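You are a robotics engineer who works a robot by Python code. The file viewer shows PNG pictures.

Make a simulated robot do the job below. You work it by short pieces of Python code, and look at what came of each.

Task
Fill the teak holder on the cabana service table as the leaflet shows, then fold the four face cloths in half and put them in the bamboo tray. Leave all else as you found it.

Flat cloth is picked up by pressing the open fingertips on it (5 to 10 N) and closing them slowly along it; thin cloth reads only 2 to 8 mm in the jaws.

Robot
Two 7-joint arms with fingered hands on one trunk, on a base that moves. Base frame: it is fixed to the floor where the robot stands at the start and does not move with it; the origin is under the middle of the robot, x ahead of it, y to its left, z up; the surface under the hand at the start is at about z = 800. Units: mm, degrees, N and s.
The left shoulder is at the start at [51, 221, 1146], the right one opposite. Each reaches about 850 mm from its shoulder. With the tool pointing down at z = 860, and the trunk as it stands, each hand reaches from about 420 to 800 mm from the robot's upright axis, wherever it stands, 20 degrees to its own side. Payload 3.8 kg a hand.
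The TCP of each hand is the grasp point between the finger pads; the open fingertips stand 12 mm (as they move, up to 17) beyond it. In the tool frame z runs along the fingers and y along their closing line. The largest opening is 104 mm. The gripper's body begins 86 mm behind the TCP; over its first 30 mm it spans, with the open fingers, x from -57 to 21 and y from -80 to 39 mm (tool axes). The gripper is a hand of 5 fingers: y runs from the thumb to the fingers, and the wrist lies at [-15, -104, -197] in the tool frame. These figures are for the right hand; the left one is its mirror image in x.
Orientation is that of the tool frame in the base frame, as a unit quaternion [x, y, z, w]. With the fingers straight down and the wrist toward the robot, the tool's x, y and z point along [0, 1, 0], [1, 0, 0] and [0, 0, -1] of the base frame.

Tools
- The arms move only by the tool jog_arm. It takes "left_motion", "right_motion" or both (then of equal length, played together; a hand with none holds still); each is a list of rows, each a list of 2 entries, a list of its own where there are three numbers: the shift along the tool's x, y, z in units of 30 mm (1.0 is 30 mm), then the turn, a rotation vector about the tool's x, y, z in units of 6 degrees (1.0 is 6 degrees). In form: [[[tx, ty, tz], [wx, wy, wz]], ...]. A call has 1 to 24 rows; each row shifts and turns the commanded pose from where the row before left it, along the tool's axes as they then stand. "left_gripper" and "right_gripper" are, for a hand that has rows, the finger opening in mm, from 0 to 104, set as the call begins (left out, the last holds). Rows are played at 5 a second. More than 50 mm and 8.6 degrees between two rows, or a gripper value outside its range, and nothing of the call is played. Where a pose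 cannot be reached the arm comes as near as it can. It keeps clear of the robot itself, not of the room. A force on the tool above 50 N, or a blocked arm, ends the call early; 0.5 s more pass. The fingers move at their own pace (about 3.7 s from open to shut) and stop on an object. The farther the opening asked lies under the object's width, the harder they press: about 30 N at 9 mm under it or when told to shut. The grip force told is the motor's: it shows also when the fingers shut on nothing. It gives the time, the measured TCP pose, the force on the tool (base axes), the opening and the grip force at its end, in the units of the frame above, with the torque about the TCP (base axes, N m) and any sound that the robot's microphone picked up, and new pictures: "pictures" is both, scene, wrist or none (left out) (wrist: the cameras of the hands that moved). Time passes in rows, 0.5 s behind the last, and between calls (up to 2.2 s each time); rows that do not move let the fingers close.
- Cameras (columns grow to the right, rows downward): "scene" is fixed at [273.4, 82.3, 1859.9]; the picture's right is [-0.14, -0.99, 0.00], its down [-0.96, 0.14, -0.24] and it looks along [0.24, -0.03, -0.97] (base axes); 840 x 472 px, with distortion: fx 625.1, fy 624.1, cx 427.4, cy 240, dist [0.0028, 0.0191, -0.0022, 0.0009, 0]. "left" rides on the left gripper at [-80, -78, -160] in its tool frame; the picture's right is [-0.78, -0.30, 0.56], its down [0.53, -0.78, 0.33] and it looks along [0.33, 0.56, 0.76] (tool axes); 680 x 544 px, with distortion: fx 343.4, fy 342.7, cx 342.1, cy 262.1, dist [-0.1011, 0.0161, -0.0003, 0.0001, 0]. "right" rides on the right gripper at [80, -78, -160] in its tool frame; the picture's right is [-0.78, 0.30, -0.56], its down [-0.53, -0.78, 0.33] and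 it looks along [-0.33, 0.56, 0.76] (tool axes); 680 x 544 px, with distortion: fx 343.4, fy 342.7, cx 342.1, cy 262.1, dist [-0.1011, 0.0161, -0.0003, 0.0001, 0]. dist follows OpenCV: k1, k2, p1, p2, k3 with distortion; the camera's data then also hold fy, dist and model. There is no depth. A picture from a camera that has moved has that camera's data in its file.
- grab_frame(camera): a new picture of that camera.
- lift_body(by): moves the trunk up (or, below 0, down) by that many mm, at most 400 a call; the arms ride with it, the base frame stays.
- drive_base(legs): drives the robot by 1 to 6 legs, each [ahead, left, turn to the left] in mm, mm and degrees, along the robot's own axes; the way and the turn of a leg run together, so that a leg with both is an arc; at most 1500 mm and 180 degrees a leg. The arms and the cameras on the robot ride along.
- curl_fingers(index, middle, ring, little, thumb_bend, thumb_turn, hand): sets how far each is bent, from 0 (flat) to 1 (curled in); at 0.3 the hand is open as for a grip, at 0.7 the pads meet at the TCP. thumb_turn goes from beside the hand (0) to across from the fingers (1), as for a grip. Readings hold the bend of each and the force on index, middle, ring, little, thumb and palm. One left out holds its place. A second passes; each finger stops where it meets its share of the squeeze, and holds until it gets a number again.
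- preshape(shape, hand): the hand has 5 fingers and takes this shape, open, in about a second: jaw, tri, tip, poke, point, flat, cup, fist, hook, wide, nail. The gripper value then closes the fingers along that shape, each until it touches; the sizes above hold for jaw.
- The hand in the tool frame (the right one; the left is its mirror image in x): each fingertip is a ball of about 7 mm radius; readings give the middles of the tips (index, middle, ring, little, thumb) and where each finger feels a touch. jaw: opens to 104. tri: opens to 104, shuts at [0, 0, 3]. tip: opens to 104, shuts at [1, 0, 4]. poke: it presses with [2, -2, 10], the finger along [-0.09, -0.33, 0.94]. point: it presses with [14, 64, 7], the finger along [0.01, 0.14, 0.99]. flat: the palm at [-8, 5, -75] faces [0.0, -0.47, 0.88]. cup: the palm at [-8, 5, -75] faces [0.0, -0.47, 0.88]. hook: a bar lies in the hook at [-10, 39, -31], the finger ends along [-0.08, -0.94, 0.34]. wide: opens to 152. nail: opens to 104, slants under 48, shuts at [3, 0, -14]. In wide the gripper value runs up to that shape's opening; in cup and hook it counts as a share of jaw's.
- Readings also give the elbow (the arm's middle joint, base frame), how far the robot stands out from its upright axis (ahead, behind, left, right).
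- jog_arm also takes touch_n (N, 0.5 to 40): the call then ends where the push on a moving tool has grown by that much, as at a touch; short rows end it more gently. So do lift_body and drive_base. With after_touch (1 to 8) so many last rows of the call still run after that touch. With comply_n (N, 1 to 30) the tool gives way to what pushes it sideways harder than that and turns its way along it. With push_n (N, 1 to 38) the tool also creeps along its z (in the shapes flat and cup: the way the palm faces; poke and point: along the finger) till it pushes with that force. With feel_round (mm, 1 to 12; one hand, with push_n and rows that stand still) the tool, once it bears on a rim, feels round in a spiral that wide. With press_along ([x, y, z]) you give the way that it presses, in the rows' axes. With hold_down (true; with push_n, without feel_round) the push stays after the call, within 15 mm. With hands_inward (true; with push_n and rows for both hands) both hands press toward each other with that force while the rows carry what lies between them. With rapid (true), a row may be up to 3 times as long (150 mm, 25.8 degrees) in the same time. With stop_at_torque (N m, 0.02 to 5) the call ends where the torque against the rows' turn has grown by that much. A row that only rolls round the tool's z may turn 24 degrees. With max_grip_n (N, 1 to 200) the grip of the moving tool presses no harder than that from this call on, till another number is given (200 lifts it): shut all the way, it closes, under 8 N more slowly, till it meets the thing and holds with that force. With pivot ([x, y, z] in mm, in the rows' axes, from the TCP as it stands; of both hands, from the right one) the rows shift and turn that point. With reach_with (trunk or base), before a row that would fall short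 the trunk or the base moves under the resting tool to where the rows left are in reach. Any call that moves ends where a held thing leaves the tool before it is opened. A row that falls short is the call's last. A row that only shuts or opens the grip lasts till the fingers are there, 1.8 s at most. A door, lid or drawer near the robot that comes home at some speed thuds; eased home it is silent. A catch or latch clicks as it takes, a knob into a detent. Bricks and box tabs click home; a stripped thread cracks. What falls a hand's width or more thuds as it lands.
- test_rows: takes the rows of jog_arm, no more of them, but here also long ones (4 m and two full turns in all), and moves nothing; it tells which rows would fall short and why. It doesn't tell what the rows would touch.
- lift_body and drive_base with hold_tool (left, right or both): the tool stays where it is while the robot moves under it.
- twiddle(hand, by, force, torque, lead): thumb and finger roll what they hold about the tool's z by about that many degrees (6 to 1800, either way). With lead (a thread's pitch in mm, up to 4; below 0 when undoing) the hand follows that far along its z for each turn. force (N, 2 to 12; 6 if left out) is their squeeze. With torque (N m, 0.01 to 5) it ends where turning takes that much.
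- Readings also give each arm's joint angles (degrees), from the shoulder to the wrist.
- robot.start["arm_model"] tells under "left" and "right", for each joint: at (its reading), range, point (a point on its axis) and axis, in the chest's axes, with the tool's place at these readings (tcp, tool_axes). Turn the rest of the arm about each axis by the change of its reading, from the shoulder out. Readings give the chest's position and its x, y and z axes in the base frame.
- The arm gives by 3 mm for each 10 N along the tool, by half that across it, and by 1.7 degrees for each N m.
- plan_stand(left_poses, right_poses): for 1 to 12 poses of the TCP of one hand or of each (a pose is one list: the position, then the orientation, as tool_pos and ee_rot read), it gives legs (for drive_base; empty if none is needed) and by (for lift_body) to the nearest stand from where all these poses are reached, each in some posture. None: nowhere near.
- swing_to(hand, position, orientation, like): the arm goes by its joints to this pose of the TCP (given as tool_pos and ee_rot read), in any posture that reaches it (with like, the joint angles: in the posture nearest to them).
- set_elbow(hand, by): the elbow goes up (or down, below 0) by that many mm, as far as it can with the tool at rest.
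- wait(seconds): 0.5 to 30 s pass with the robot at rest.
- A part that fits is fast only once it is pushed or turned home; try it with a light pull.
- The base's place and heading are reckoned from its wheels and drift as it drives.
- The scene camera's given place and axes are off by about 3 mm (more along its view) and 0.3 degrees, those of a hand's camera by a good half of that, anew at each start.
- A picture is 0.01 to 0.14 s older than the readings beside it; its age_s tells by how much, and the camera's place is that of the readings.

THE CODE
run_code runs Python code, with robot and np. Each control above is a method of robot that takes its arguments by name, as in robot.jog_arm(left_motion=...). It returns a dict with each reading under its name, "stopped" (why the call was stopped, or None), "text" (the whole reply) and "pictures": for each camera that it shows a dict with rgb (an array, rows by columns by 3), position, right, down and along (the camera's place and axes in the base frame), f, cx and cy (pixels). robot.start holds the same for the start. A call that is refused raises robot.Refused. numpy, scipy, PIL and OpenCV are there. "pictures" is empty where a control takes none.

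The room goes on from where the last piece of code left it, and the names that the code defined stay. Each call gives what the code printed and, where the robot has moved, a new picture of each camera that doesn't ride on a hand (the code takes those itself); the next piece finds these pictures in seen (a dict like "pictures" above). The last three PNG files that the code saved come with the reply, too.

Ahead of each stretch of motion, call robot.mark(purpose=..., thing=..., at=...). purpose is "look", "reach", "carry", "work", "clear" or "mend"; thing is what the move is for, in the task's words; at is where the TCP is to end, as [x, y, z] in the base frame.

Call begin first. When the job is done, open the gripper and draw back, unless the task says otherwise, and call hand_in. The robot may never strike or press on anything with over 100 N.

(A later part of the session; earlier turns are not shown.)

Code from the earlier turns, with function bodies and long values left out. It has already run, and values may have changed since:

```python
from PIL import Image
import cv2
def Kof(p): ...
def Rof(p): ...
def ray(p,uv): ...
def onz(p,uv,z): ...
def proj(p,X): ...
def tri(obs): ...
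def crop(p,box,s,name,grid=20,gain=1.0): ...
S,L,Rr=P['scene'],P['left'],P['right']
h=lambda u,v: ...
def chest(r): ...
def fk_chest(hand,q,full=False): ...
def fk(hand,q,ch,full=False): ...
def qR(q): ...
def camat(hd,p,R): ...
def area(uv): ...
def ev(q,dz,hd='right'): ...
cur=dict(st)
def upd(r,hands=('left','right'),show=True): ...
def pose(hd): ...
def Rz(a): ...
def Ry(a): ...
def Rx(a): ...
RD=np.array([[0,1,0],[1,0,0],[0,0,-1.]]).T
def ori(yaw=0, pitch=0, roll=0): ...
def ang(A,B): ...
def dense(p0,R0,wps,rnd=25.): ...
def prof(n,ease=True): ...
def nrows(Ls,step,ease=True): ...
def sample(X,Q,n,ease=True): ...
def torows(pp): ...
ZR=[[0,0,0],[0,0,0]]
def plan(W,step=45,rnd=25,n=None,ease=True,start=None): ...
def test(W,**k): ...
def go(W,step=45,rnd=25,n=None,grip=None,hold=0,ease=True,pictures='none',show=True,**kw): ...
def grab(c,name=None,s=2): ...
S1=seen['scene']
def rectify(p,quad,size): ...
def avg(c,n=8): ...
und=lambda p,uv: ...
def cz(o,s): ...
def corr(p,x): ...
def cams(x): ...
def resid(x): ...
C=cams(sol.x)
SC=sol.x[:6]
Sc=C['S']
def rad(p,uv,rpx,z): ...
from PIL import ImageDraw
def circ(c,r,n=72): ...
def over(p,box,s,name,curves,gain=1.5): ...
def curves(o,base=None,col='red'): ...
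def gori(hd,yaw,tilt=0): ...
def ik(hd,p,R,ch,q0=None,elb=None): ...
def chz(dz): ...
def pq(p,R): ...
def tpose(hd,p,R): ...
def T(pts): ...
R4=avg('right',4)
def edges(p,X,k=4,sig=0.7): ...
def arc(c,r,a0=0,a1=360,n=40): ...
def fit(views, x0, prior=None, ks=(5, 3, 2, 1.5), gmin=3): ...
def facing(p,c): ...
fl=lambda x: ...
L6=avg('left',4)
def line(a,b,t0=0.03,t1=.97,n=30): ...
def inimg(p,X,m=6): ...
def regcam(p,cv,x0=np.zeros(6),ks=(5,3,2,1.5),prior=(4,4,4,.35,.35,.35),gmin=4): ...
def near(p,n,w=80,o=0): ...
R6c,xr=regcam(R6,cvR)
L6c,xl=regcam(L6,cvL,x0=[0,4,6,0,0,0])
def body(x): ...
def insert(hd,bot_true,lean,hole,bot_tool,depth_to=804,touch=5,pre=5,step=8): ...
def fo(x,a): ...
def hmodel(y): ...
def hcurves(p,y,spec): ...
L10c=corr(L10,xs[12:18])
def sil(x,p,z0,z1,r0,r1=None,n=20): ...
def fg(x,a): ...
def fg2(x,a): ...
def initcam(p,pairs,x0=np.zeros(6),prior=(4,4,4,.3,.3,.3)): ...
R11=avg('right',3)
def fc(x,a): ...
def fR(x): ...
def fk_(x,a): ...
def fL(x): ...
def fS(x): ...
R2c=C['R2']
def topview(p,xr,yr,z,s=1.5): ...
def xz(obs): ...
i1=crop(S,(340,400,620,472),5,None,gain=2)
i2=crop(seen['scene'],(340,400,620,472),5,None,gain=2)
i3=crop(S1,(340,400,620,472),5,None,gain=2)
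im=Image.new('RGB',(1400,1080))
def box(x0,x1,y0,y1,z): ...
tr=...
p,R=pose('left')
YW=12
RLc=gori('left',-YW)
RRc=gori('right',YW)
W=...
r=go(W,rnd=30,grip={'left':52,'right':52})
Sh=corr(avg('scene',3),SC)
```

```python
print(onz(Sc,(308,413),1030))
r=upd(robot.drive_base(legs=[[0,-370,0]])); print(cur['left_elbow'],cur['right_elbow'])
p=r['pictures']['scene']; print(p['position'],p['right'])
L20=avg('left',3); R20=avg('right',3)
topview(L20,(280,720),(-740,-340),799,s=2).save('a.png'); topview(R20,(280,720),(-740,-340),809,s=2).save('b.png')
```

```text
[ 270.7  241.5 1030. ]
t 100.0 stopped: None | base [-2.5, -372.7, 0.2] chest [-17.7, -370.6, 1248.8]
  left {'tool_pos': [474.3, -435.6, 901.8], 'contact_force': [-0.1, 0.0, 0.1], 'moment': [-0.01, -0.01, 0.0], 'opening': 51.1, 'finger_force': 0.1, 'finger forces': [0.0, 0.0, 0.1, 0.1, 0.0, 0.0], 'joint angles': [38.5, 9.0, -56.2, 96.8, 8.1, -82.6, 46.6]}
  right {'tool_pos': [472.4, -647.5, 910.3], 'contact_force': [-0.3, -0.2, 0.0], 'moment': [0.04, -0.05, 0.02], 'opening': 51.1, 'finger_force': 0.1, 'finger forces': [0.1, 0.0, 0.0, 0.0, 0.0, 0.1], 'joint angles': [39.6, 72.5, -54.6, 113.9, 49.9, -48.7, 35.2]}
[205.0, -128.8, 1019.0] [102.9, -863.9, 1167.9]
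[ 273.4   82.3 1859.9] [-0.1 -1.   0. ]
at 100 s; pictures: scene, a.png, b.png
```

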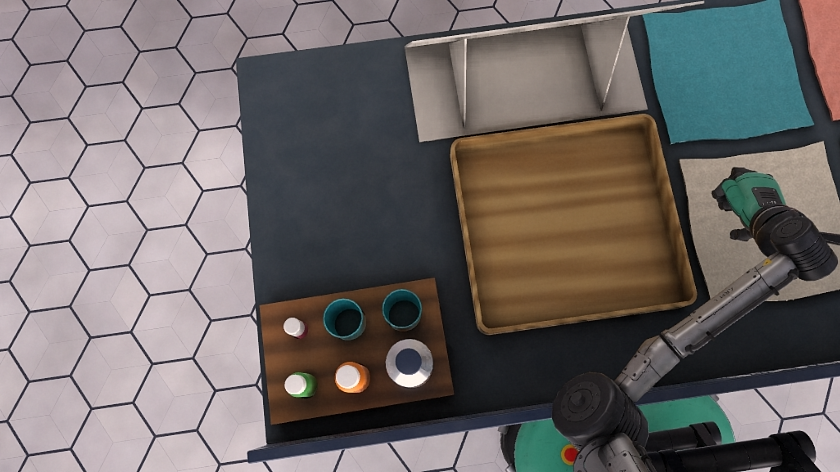

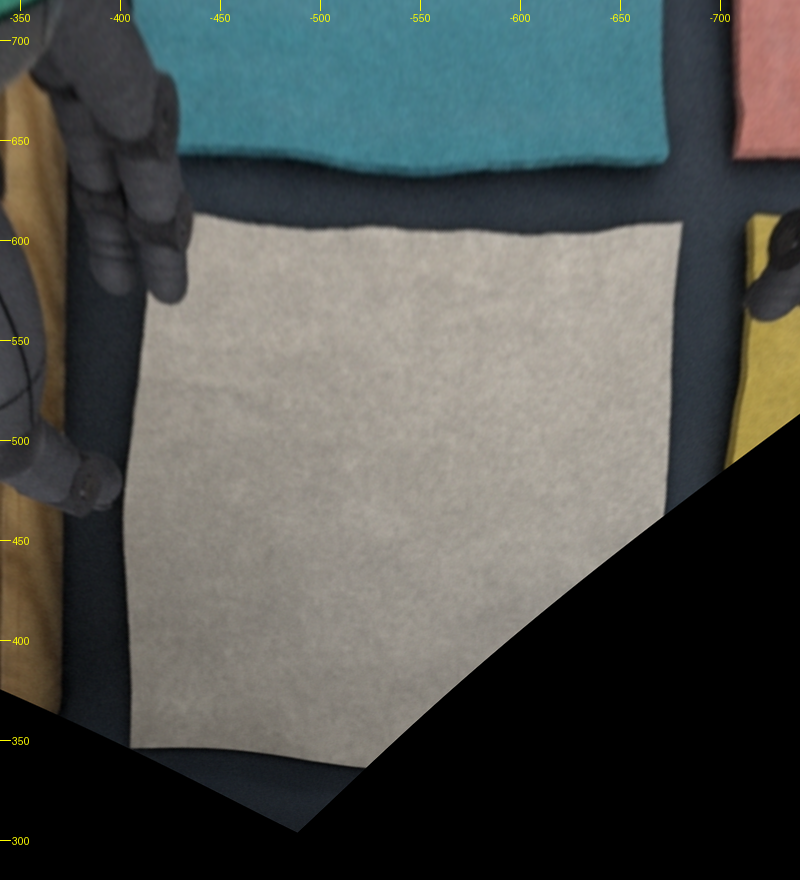

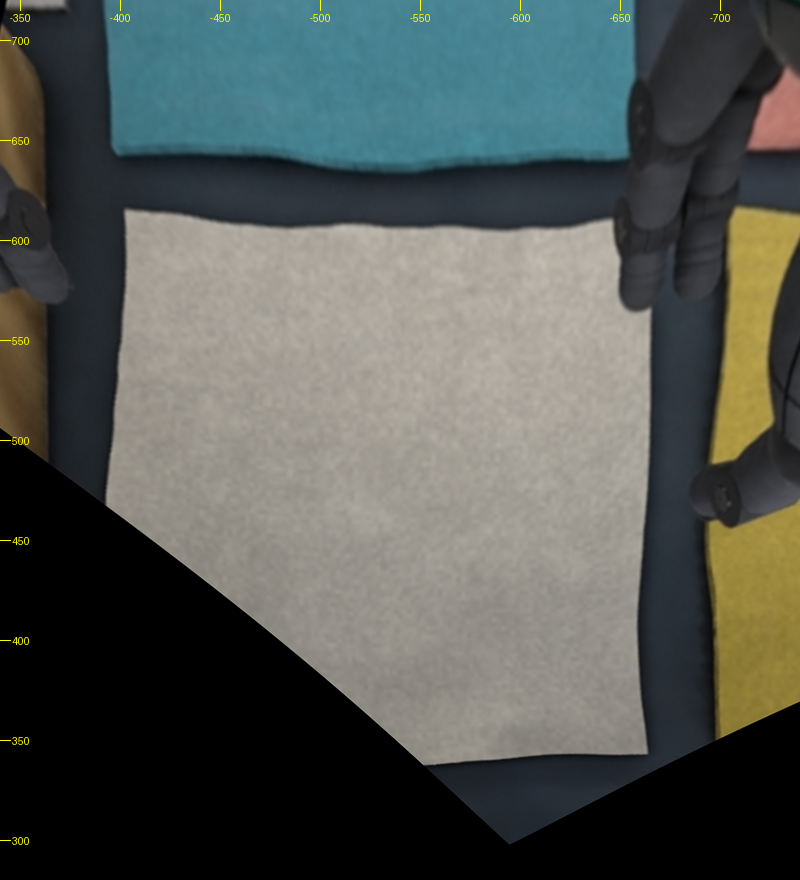

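```python
RLc=Rz(-YW)@Ry(1.0)@RD; RRc=Rz(YW)@Ry(1.0)@RD
print((RLc@np.array(cur['left_fingertips']).T).T[[0,1,4]])
robot.mark(purpose='reach',thing='beige face cloth',at=[477,-427,812])
r=go({'left':[(np.array([477.4,-427,820.]),RLc)],'right':[(np.array([476,-640,831.]),RRc)]},step=25)
r=upd(robot.jog_arm(left_motion=[ZR]*6,right_motion=[ZR]*6,push_n=7)); print(cur['left_fingertips'],cur['right_fingertips'])
L21=grab('left'); R21=grab('right')
im=Image.new('RGB',(1360,544)); im.paste(Image.fromarray(L21['rgb']),(0,0)); im.paste(Image.fromarray(R21['rgb']),(680,0)); im.save('a.png')
```

```text
[[ 30.3 -14.9  -4.4]
 [ 34.    2.6  -5.3]
 [-32.5   8.   -3.2]]
t 101.6 stopped: None | base [-2.5, -373.0, 0.2] chest [-17.7, -372.3, 1248.6]
  left {'tool_pos': [477.4, -428.1, 819.6], 'contact_force': [0.1, 0.3, 0.2], 'moment': [-0.03, 0.03, -0.02], 'opening': 51.1, 'finger_force': 0.1, 'finger forces': [0.0, 0.1, 0.0, 0.0, 0.0, 0.1], 'joint angles': [34.1, 9.5, -57.9, 87.5, 5.4, -71.0, 47.3]}
  right {'tool_pos': [475.9, -641.2, 831.0], 'contact_force': [-0.2, -0.3, 0.2], 'moment': [0.04, -0.02, 0.02], 'opening': 51.3, 'finger_force': 0.0, 'finger forces': [0.1, 0.0, 0.0, 0.0, 0.1, 0.0], 'joint angles': [34.6, 64.5, -57.7, 104.9, 40.6, -43.3, 37.2]}
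t 103.3 stopped: None | base [-2.5, -373.0, 0.2] chest [-19.3, -371.7, 1248.6]
  left {'tool_pos': [477.4, -428.0, 813.6], 'contact_force': [-0.1, 2.0, 8.1], 'moment': [-0.02, -0.17, 0.03], 'opening': 51.3, 'finger_force': 0.0, 'finger forces': [0.1, 0.1, 0.1, 0.0, 0.1, 0.0], 'joint angles': [33.6, 9.4, -58.1, 86.6, 4.5, -69.6, 47.7]}
  right {'tool_pos': [476.0, -640.5, 817.1], 'contact_force': [-1.0, -0.7, 6.2], 'moment': [0.04, -0.19, 0.0], 'opening': 51.5, 'finger_force': 0.0, 'finger forces': [0.0, 0.1, 0.1, 0.0, 0.0, 0.0], 'joint angles': [33.4, 63.1, -58.0, 102.9, 38.7, -41.6, 37.7]}
[[-8.9, 32.0, 3.8], [9.6, 32.8, 4.7], [25.7, -6.8, -55.5], [35.2, -9.3, -62.2], [-0.6, -33.9, 3.2]] [[7.5, 33.2, 3.5], [-9.5, 32.4, 3.6], [-24.9, -6.4, -55.4], [-36.8, -8.0, -61.4], [-0.8, -34.3, 2.8]]
at 103 s; pictures: scene, a.png
```

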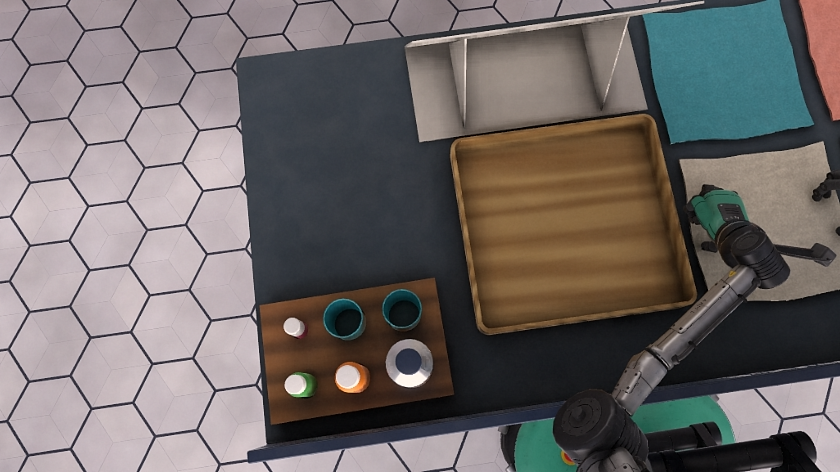

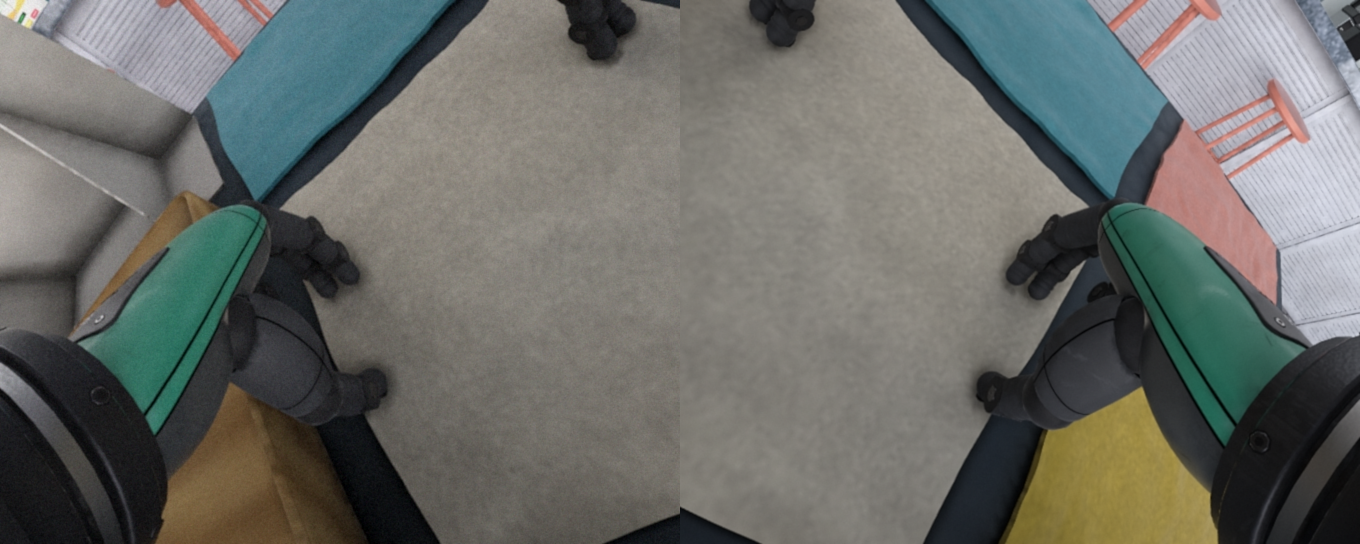

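```python
def pitchrow(deg,hd):
    p,R=pose(hd); ax=R[:,0]; w=R.T@(-ax*np.sign(ax[1]))*deg/6
    return [[0,0,0],w.round(4).tolist()]
robot.mark(purpose='work',thing='beige face cloth',at=[477,-428,813])
r=upd(robot.jog_arm(left_motion=[pitchrow(1.8,'left')]+[ZR]*3,right_motion=[pitchrow(2.2,'right')]+[ZR]*3,push_n=7))
for hd in('left','right'): print((pose(hd)[1]@np.array(cur[hd+'_fingertips']).T).T[[0,1,4],2])
```

```text
t 104.7 stopped: None | base [-2.5, -373.0, 0.2] chest [-19.4, -371.8, 1248.6]
  left {'tool_pos': [477.3, -428.1, 813.1], 'contact_force': [-0.7, 2.0, 5.9], 'moment': [0.0, 0.04, -0.08], 'opening': 52.2, 'finger_force': 0.1, 'finger forces': [0.1, 0.0, 0.1, 0.1, 0.0, 0.0], 'joint angles': [33.1, 9.8, -58.4, 87.2, 3.2, -68.8, 48.2]}
  right {'tool_pos': [475.1, -640.9, 816.7], 'contact_force': [-1.5, -1.3, 7.7], 'moment': [0.0, 0.05, -0.06], 'opening': 52.2, 'finger_force': 0.1, 'finger forces': [0.0, 0.1, 0.0, 0.0, 0.0, 0.0], 'joint angles': [32.2, 63.8, -57.6, 103.5, 36.7, -39.8, 39.0]}
[-2.1 -4.2 -2.7]
[-3.4 -3.3 -3.8]
at 105 s; pictures: scene
```

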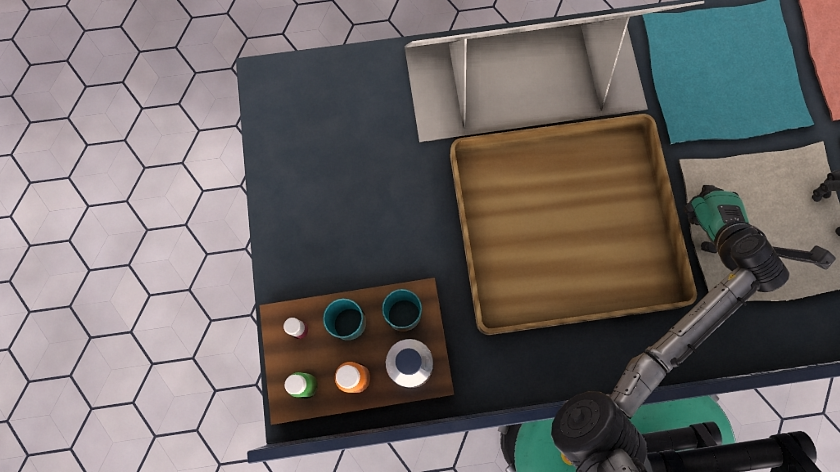

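```python
def both(name='a.png',s=1,n=1):
    a=avg('left',n); b=avg('right',n); im=Image.new('RGB',(1360,544)); im.paste(Image.fromarray(a['rgb']),(0,0)); im.paste(Image.fromarray(b['rgb']),(680,0))
    im=Image.fromarray((255*(np.asarray(im)/255.)**.75).astype(np.uint8)); im.resize((int(1360*s),int(544*s)),Image.LANCZOS).save(name); return a,b
r=upd(robot.jog_arm(left_motion=[ZR]*11,right_motion=[ZR]*11,left_gripper=0,right_gripper=0,push_n=7,max_grip_n=30)); print(cur['left_fingertips'],cur['right_fingertips'])
L22,R22=both(s=1.3)
```

```text
t 109.3 stopped: None | base [-2.5, -373.0, 0.2] chest [-18.6, -372.1, 1248.9]
  left {'tool_pos': [478.4, -429.7, 812.0], 'contact_force': [0.4, -0.4, 7.9], 'moment': [-0.04, 0.05, -0.05], 'opening': 0.0, 'finger_force': 29.6, 'finger forces': [0.0, 0.1, 0.0, 0.0, 0.1, 0.1], 'joint angles': [33.0, 9.7, -58.4, 87.0, 3.1, -68.5, 48.3]}
  right {'tool_pos': [477.5, -641.9, 818.7], 'contact_force': [2.2, -2.6, 7.2], 'moment': [0.0, -0.01, -0.01], 'opening': 0.0, 'finger_force': 30.1, 'finger forces': [0.0, 0.0, 0.1, 0.0, 0.1, 0.1], 'joint angles': [32.3, 63.9, -57.4, 103.7, 36.7, -39.8, 38.9]}
[[-8.6, -1.1, 3.3], [9.9, -0.7, 2.0], [24.8, -3.8, -65.2], [36.9, -5.4, -71.5], [-1.3, -13.4, 1.6]] [[10.0, 1.7, 4.5], [-8.9, 0.7, 1.9], [-24.4, -4.3, -64.5], [-37.4, -6.2, -69.2], [2.6, -13.4, 3.1]]
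at 109 s; pictures: scene, a.png
```

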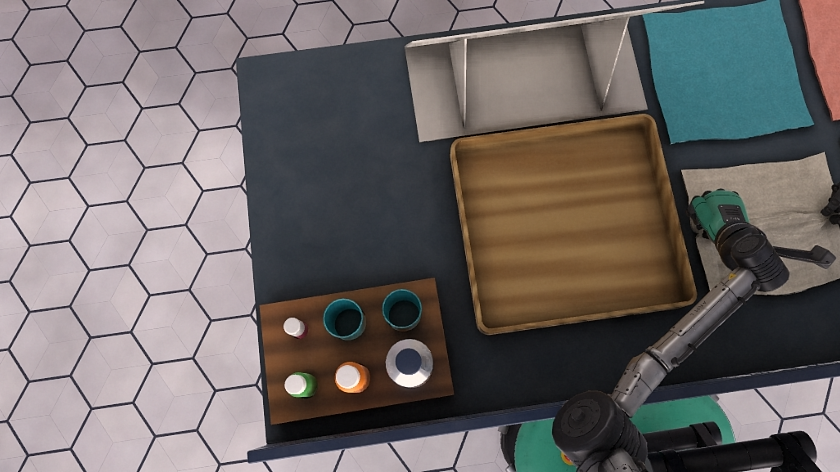

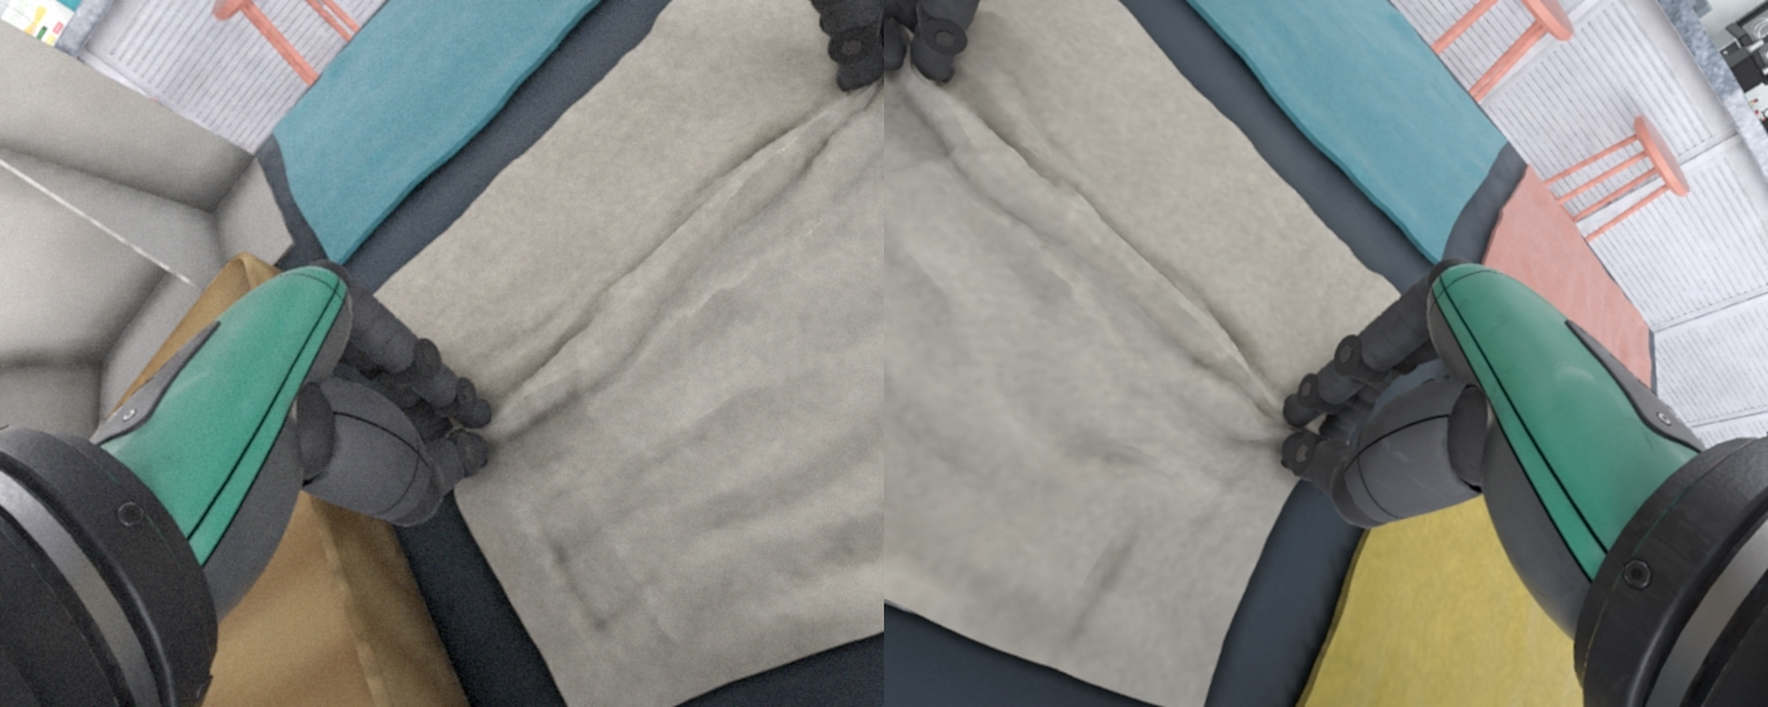

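```python
topview(L22,(280,720),(-740,-340),803,s=1.5).save('b.png')
pl,Rl=pose('left'); pr,Rr_=pose('right')
robot.mark(purpose='work',thing='beige face cloth (fold)',at=(pl+[0,0,170]).round().tolist())
r=go({'left':[(pl+[0,0,50],Rl)],'right':[(pr+[0,0,50],Rr_)]},step=14)
L23,R23=both(s=1.3)
```

```text
t 110.6 stopped: None | base [-2.5, -373.0, 0.2] chest [-17.9, -372.2, 1248.8]
  left {'tool_pos': [477.3, -428.5, 858.6], 'contact_force': [0.0, -0.4, -0.2], 'moment': [0.0, 0.0, -0.01], 'opening': 0.0, 'finger_force': 29.5, 'finger forces': [0.0, 0.0, 0.0, 0.0, 0.1, 0.0], 'joint angles': [34.7, 10.1, -56.3, 93.4, 5.3, -75.8, 46.4]}
  right {'tool_pos': [476.0, -641.0, 864.8], 'contact_force': [-0.3, 0.4, -0.2], 'moment': [0.0, -0.06, -0.02], 'opening': 0.0, 'finger_force': 29.5, 'finger forces': [0.0, 0.1, 0.0, 0.1, 0.0, 0.1], 'joint angles': [34.8, 67.9, -55.2, 109.8, 41.8, -44.6, 37.9]}
at 111 s; pictures: scene, b.png, a.png
```

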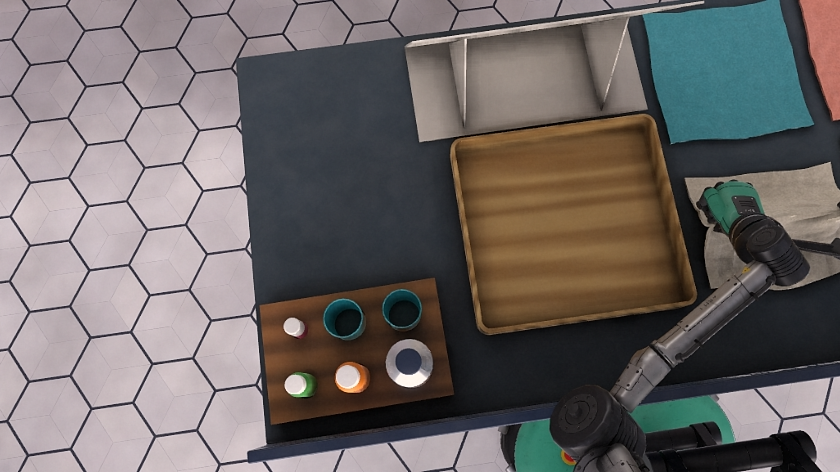

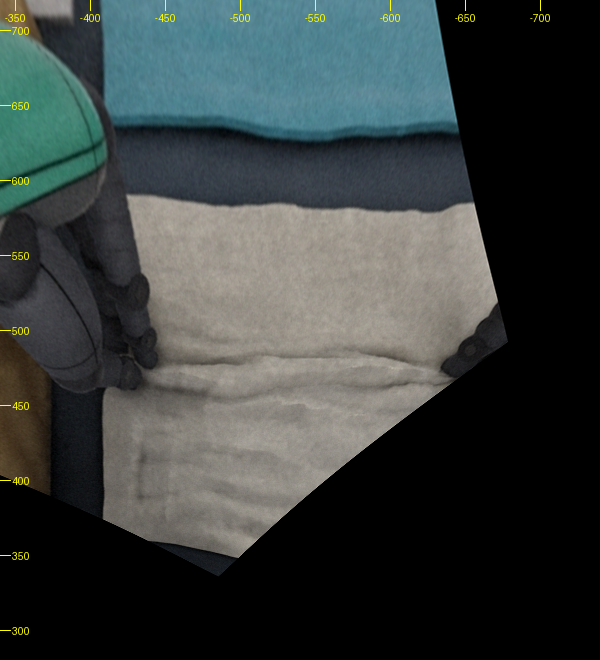

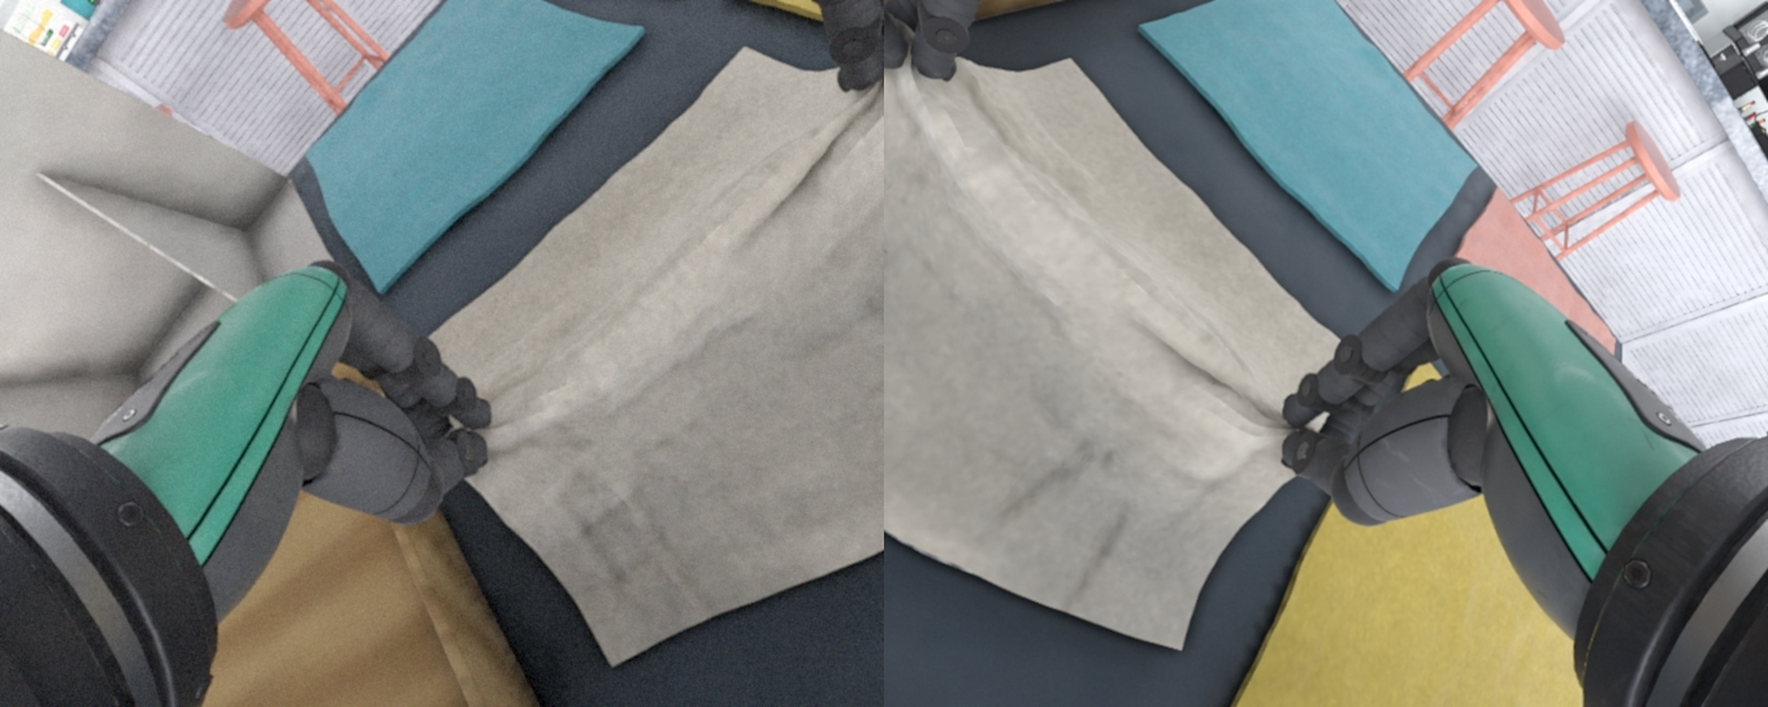

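```python
pl,Rl=pose('left'); pr,Rr_=pose('right')
W={'left':[(pl+[10,0,130],Rl)],'right':[(pr+[10,0,130],Rr_)]}
r=test(W,step=25); assert 'every row' in r['text']
r=go(W,step=25,hold=3); print(cur['left_elbow'],cur['right_elbow'])
L24,R24=both(s=1.3,n=2)
crop(grab('scene'),(620,100,840,330),5,'b.png',gain=1.3)
```

```text
7 rows: every row is in reach
left fingertips at the last pose, as now bent (base frame): [[484.0, -437.0, 985.0], [488.0, -418.0, 986.0], [488.0, -403.0, 1053.0], [488.0, -390.0, 1059.0], [474.0, -426.0, 986.0]]
right fingertips at the last pose, as now bent (base frame): [[486.0, -631.0, 991.0], [487.0, -650.0, 994.0], [485.0, -667.0, 1060.0], [486.0, -679.0, 1065.0], [472.0, -641.0, 992.0]]
t 112.8 stopped: None | base [-2.5, -373.0, 0.2] chest [-17.8, -372.3, 1248.6]
  left {'tool_pos': [486.9, -428.2, 988.1], 'contact_force': [0.1, 0.1, 0.1], 'moment': [-0.04, 0.03, -0.03], 'opening': 0.0, 'finger_force': 30.0, 'finger forces': [0.0, 0.0, 0.0, 0.0, 0.0, 0.0], 'joint angles': [47.5, 9.0, -53.0, 101.1, 15.6, -92.3, 45.3]}
  right {'tool_pos': [485.8, -641.0, 994.7], 'contact_force': [-0.4, 0.0, -0.2], 'moment': [0.02, -0.08, -0.01], 'opening': 0.0, 'finger_force': 30.4, 'finger forces': [0.0, 0.1, 0.1, 0.0, 0.0, 0.1], 'joint angles': [45.5, 72.5, -47.4, 117.3, 57.8, -59.4, 32.2]}
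[239.1, -127.9, 1051.1] [111.0, -864.8, 1179.9]
at 116 s; pictures: scene, a.png, b.png
```

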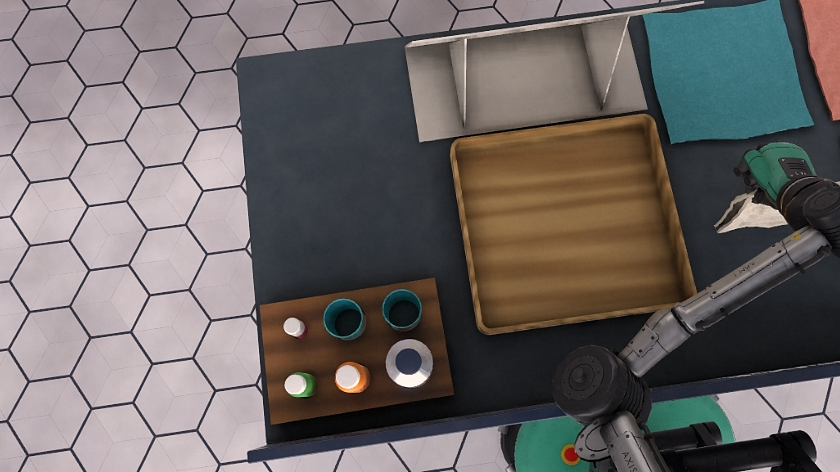

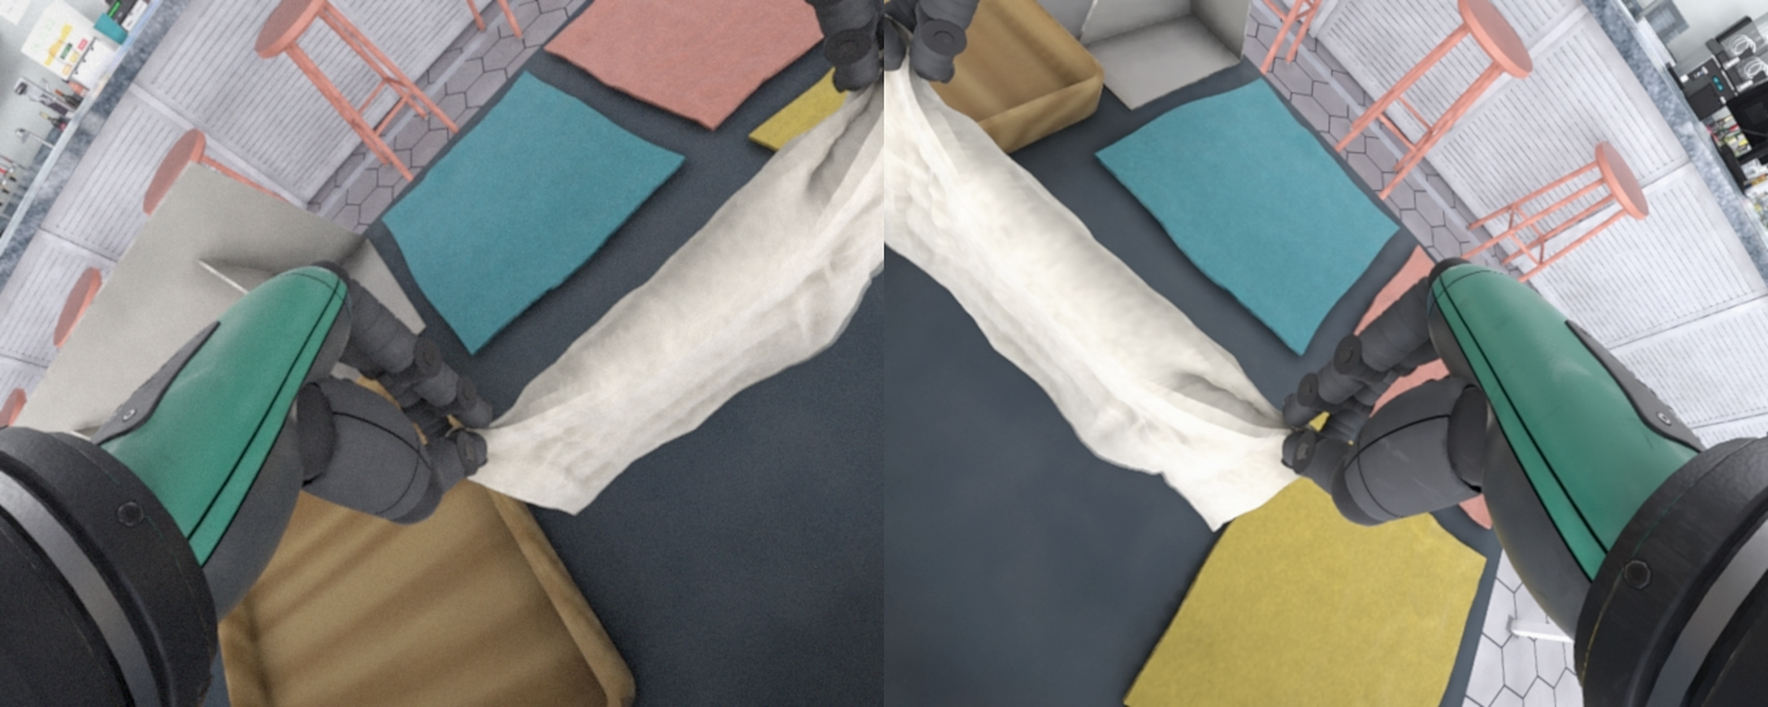

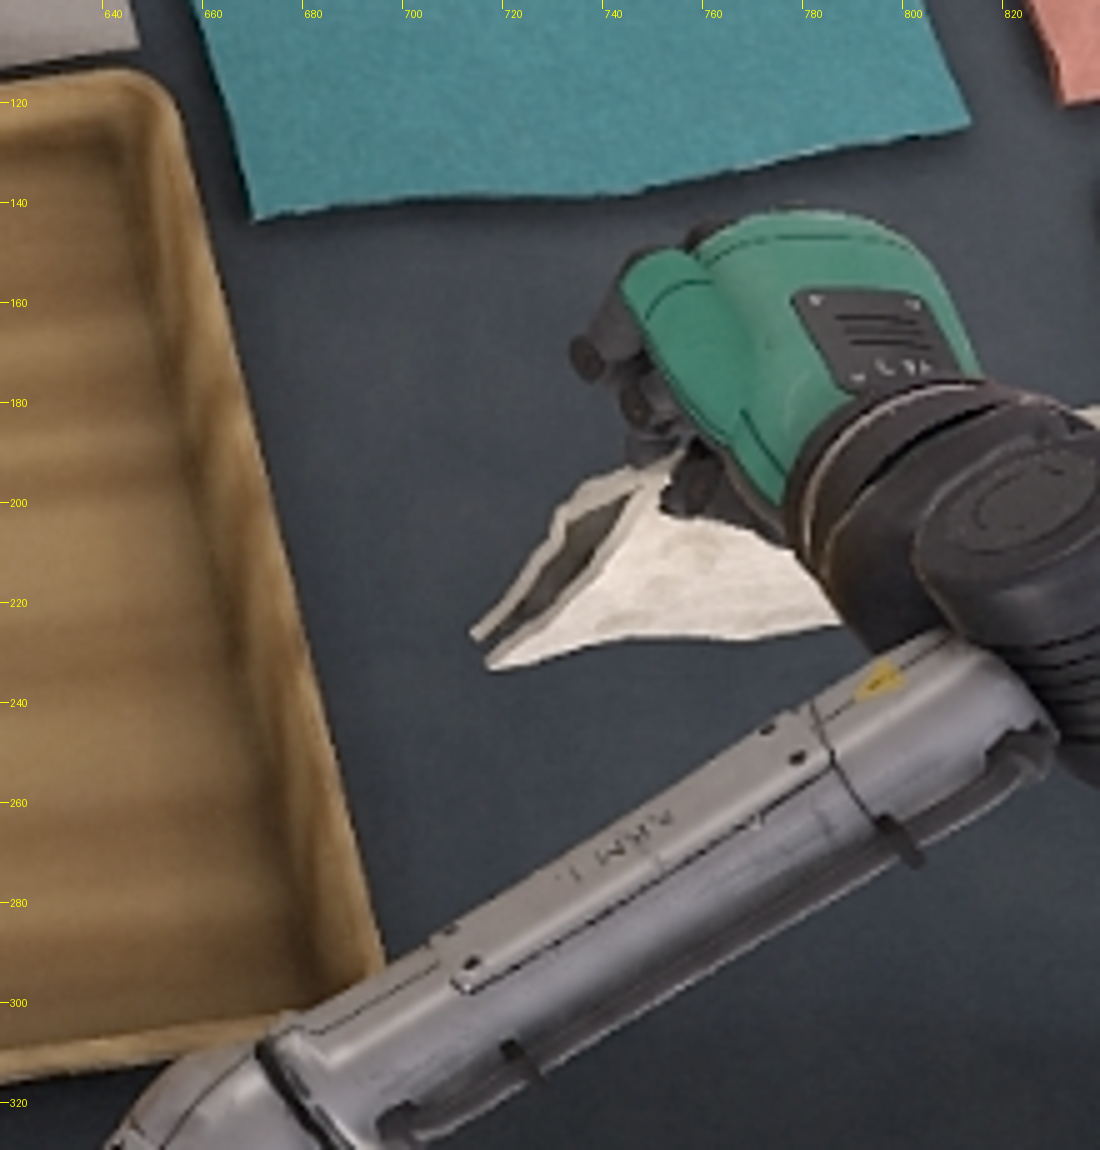

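```python
Lc=corr(L24,np.array([0,2,5,0,0,0.])); Rc=corr(R24,np.array([0,-7,-3,0,0,0.]))
print('left near corner',tri([(Sc,(717,232.5)),(Lc,(578/1.3,514/1.3))]))
print('right near corner on y=-668',[onz(Rc,((1216-884)/1.3,529/1.3),z) for z in (850,860,870)])
print('hem middle',tri([(Lc,(830/1.3,345/1.3)),(Rc,((1095-884)/1.3,455/1.3))]))
def CO(hd,pitch,yw=YW): return Ry(-pitch)@Rz(-yw if hd=='left' else yw)@RD
def pair(x,yl,z,pitch,sep=212.8,dz=6.5,dx=-1): return {'left':(np.array([x,yl,z],float),CO('left',pitch)),'right':(np.array([x+dx,yl-sep,z+dz],float),CO('right',pitch))}
def seq(lst,**k):
    ps=[pair(*a,**k) for a in lst]; return {hd:[q[hd] for q in ps] for hd in('left','right')}
yl=-428+349
W=seq([(540,-330,992,3),(640,yl-20,985,8),(672,yl,960,10),(660,yl,930,12),(560,yl,835,25)])
r=test(W,rnd=30)
ch=chest(cur)
for hd in W:
    q=cur[hd+'_joint angles']
    for p_,R_ in W[hd]:
        q,e=ik(hd,p_,R_,ch,q); print(hd,q.round(),round(e,1),fk(hd,q,ch,True)[2][[3,5]].round().tolist())
```

```text
left near corner (array([ 458.6, -416.4,  867. ]), [2.5, 2.5])
right near corner on y=-668 [array([ 458.7, -680.2,  850. ]), array([ 456.4, -677.1,  860. ]), array([ 454.2, -674. ,  870. ])]
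hem middle (array([ 444.1, -589.4,  856.2]), [2.6, 2.6])
15 rows: every row is in reach
left fingertips at the last pose, as now bent (base frame): [[560.0, -87.0, 832.0], [564.0, -69.0, 834.0], [535.0, -54.0, 895.0], [533.0, -41.0, 901.0], [551.0, -77.0, 829.0]]
right fingertips at the last pose, as now bent (base frame): [[562.0, -282.0, 838.0], [561.0, -301.0, 842.0], [533.0, -317.0, 901.0], [532.0, -329.0, 906.0], [549.0, -292.0, 834.0]]
left [ 46.  21. -45. 102.  23. -84.  36.] 0.0 [[229.0, -65.0, 1058.0], [431.0, -294.0, 1184.0]]
left [ 46.  38. -30.  82.  43. -62.   6.] 0.0 [[204.0, 16.0, 1090.0], [515.0, -63.0, 1167.0]]
left [ 49.  34. -30.  70.  44. -55.  -1.] 0.0 [[217.0, 2.0, 1091.0], [540.0, -43.0, 1137.0]]
left [ 43.  36. -30.  74.  43. -50.   1.] 0.0 [[198.0, 8.0, 1075.0], [522.0, -43.0, 1102.0]]
left [  6.  36. -14.  93.  26. -27.   5.] 0.0 [[64.0, 13.0, 1008.0], [387.0, -43.0, 972.0]]
right [ 55.  50. -54. 108.  45. -70.  38.] 0.0 [[195.0, -803.0, 1135.0], [430.0, -579.0, 1190.0]]
right [ 69.   5. -66.  65.  28. -66.  45.] 0.0 [[296.0, -593.0, 1140.0], [513.0, -348.0, 1173.0]]
right [ 71.  -3. -67.  48.  26. -56.  43.] 0.0 [[295.0, -549.0, 1148.0], [539.0, -328.0, 1143.0]]
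right [ 67.  -1. -69.  53.  20. -54.  48.] 0.0 [[288.0, -560.0, 1127.0], [521.0, -328.0, 1109.0]]
right [ 48.  10. -79.  77. -15. -58.  75.] 0.0 [[234.0, -613.0, 1044.0], [386.0, -328.0, 978.0]]
at 116 s; pictures: scene
```

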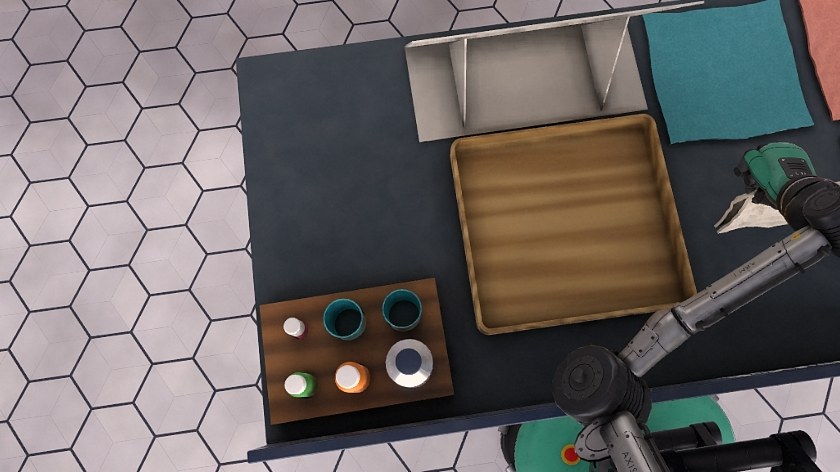

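```python
yl=-79.5
pl,Rl=pose('left'); pr,Rr_=pose('right')
W=seq([(484,-400,1000,.8),(440,yl-45,1000,.8),(424,yl,985,.8),(422,yl,958,.8)],sep=214.5)
W['right'][-1]=(W['right'][-1][0]+[0,-2,0],W['right'][-1][1])
r=test(W,step=36,rnd=30); assert 'every row' in r['text']
robot.mark(purpose='carry',thing='beige face cloth',at=[520,yl,830])
r=go(W,step=36,rnd=30,hold=3); print(cur['left_elbow'],cur['right_elbow'])
L25,R25=both(s=1.3,n=2)
S25=corr(grab('scene'),SC); crop(S25,(430,100,730,360),4.5,'b.png',gain=1.3)
```

```text
13 rows: every row is in reach
left fingertips at the last pose, as now bent (base frame): [[420.0, -88.0, 955.0], [424.0, -69.0, 957.0], [424.0, -54.0, 1024.0], [424.0, -42.0, 1030.0], [410.0, -77.0, 956.0]]
right fingertips at the last pose, as now bent (base frame): [[422.0, -285.0, 961.0], [423.0, -305.0, 964.0], [421.0, -321.0, 1030.0], [423.0, -333.0, 1035.0], [409.0, -295.0, 962.0]]
t 118.9 stopped: None | base [-2.5, -373.0, 0.2] chest [-17.9, -371.7, 1248.5]
  left {'tool_pos': [423.7, -79.6, 958.4], 'contact_force': [-0.1, -1.1, 0.1], 'moment': [-0.01, 0.0, 0.0], 'opening': 0.0, 'finger_force': 30.0, 'finger forces': [0.1, 0.1, 0.0, 0.1, 0.0, 0.1], 'joint angles': [-3.6, 72.4, -4.2, 126.9, 52.2, -57.9, 28.4]}
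  right {'tool_pos': [421.8, -295.1, 965.0], 'contact_force': [-0.1, 1.0, -0.2], 'moment': [0.04, -0.05, -0.01], 'opening': 0.0, 'finger_force': 30.1, 'finger forces': [0.1, 0.0, 0.1, 0.1, 0.0, 0.0], 'joint angles': [56.6, 16.0, -72.1, 110.1, 22.6, -92.4, 65.7]}
[40.1, 127.0, 1154.1] [259.8, -645.9, 1083.0]
at 122 s; pictures: scene, a.png, b.png
```

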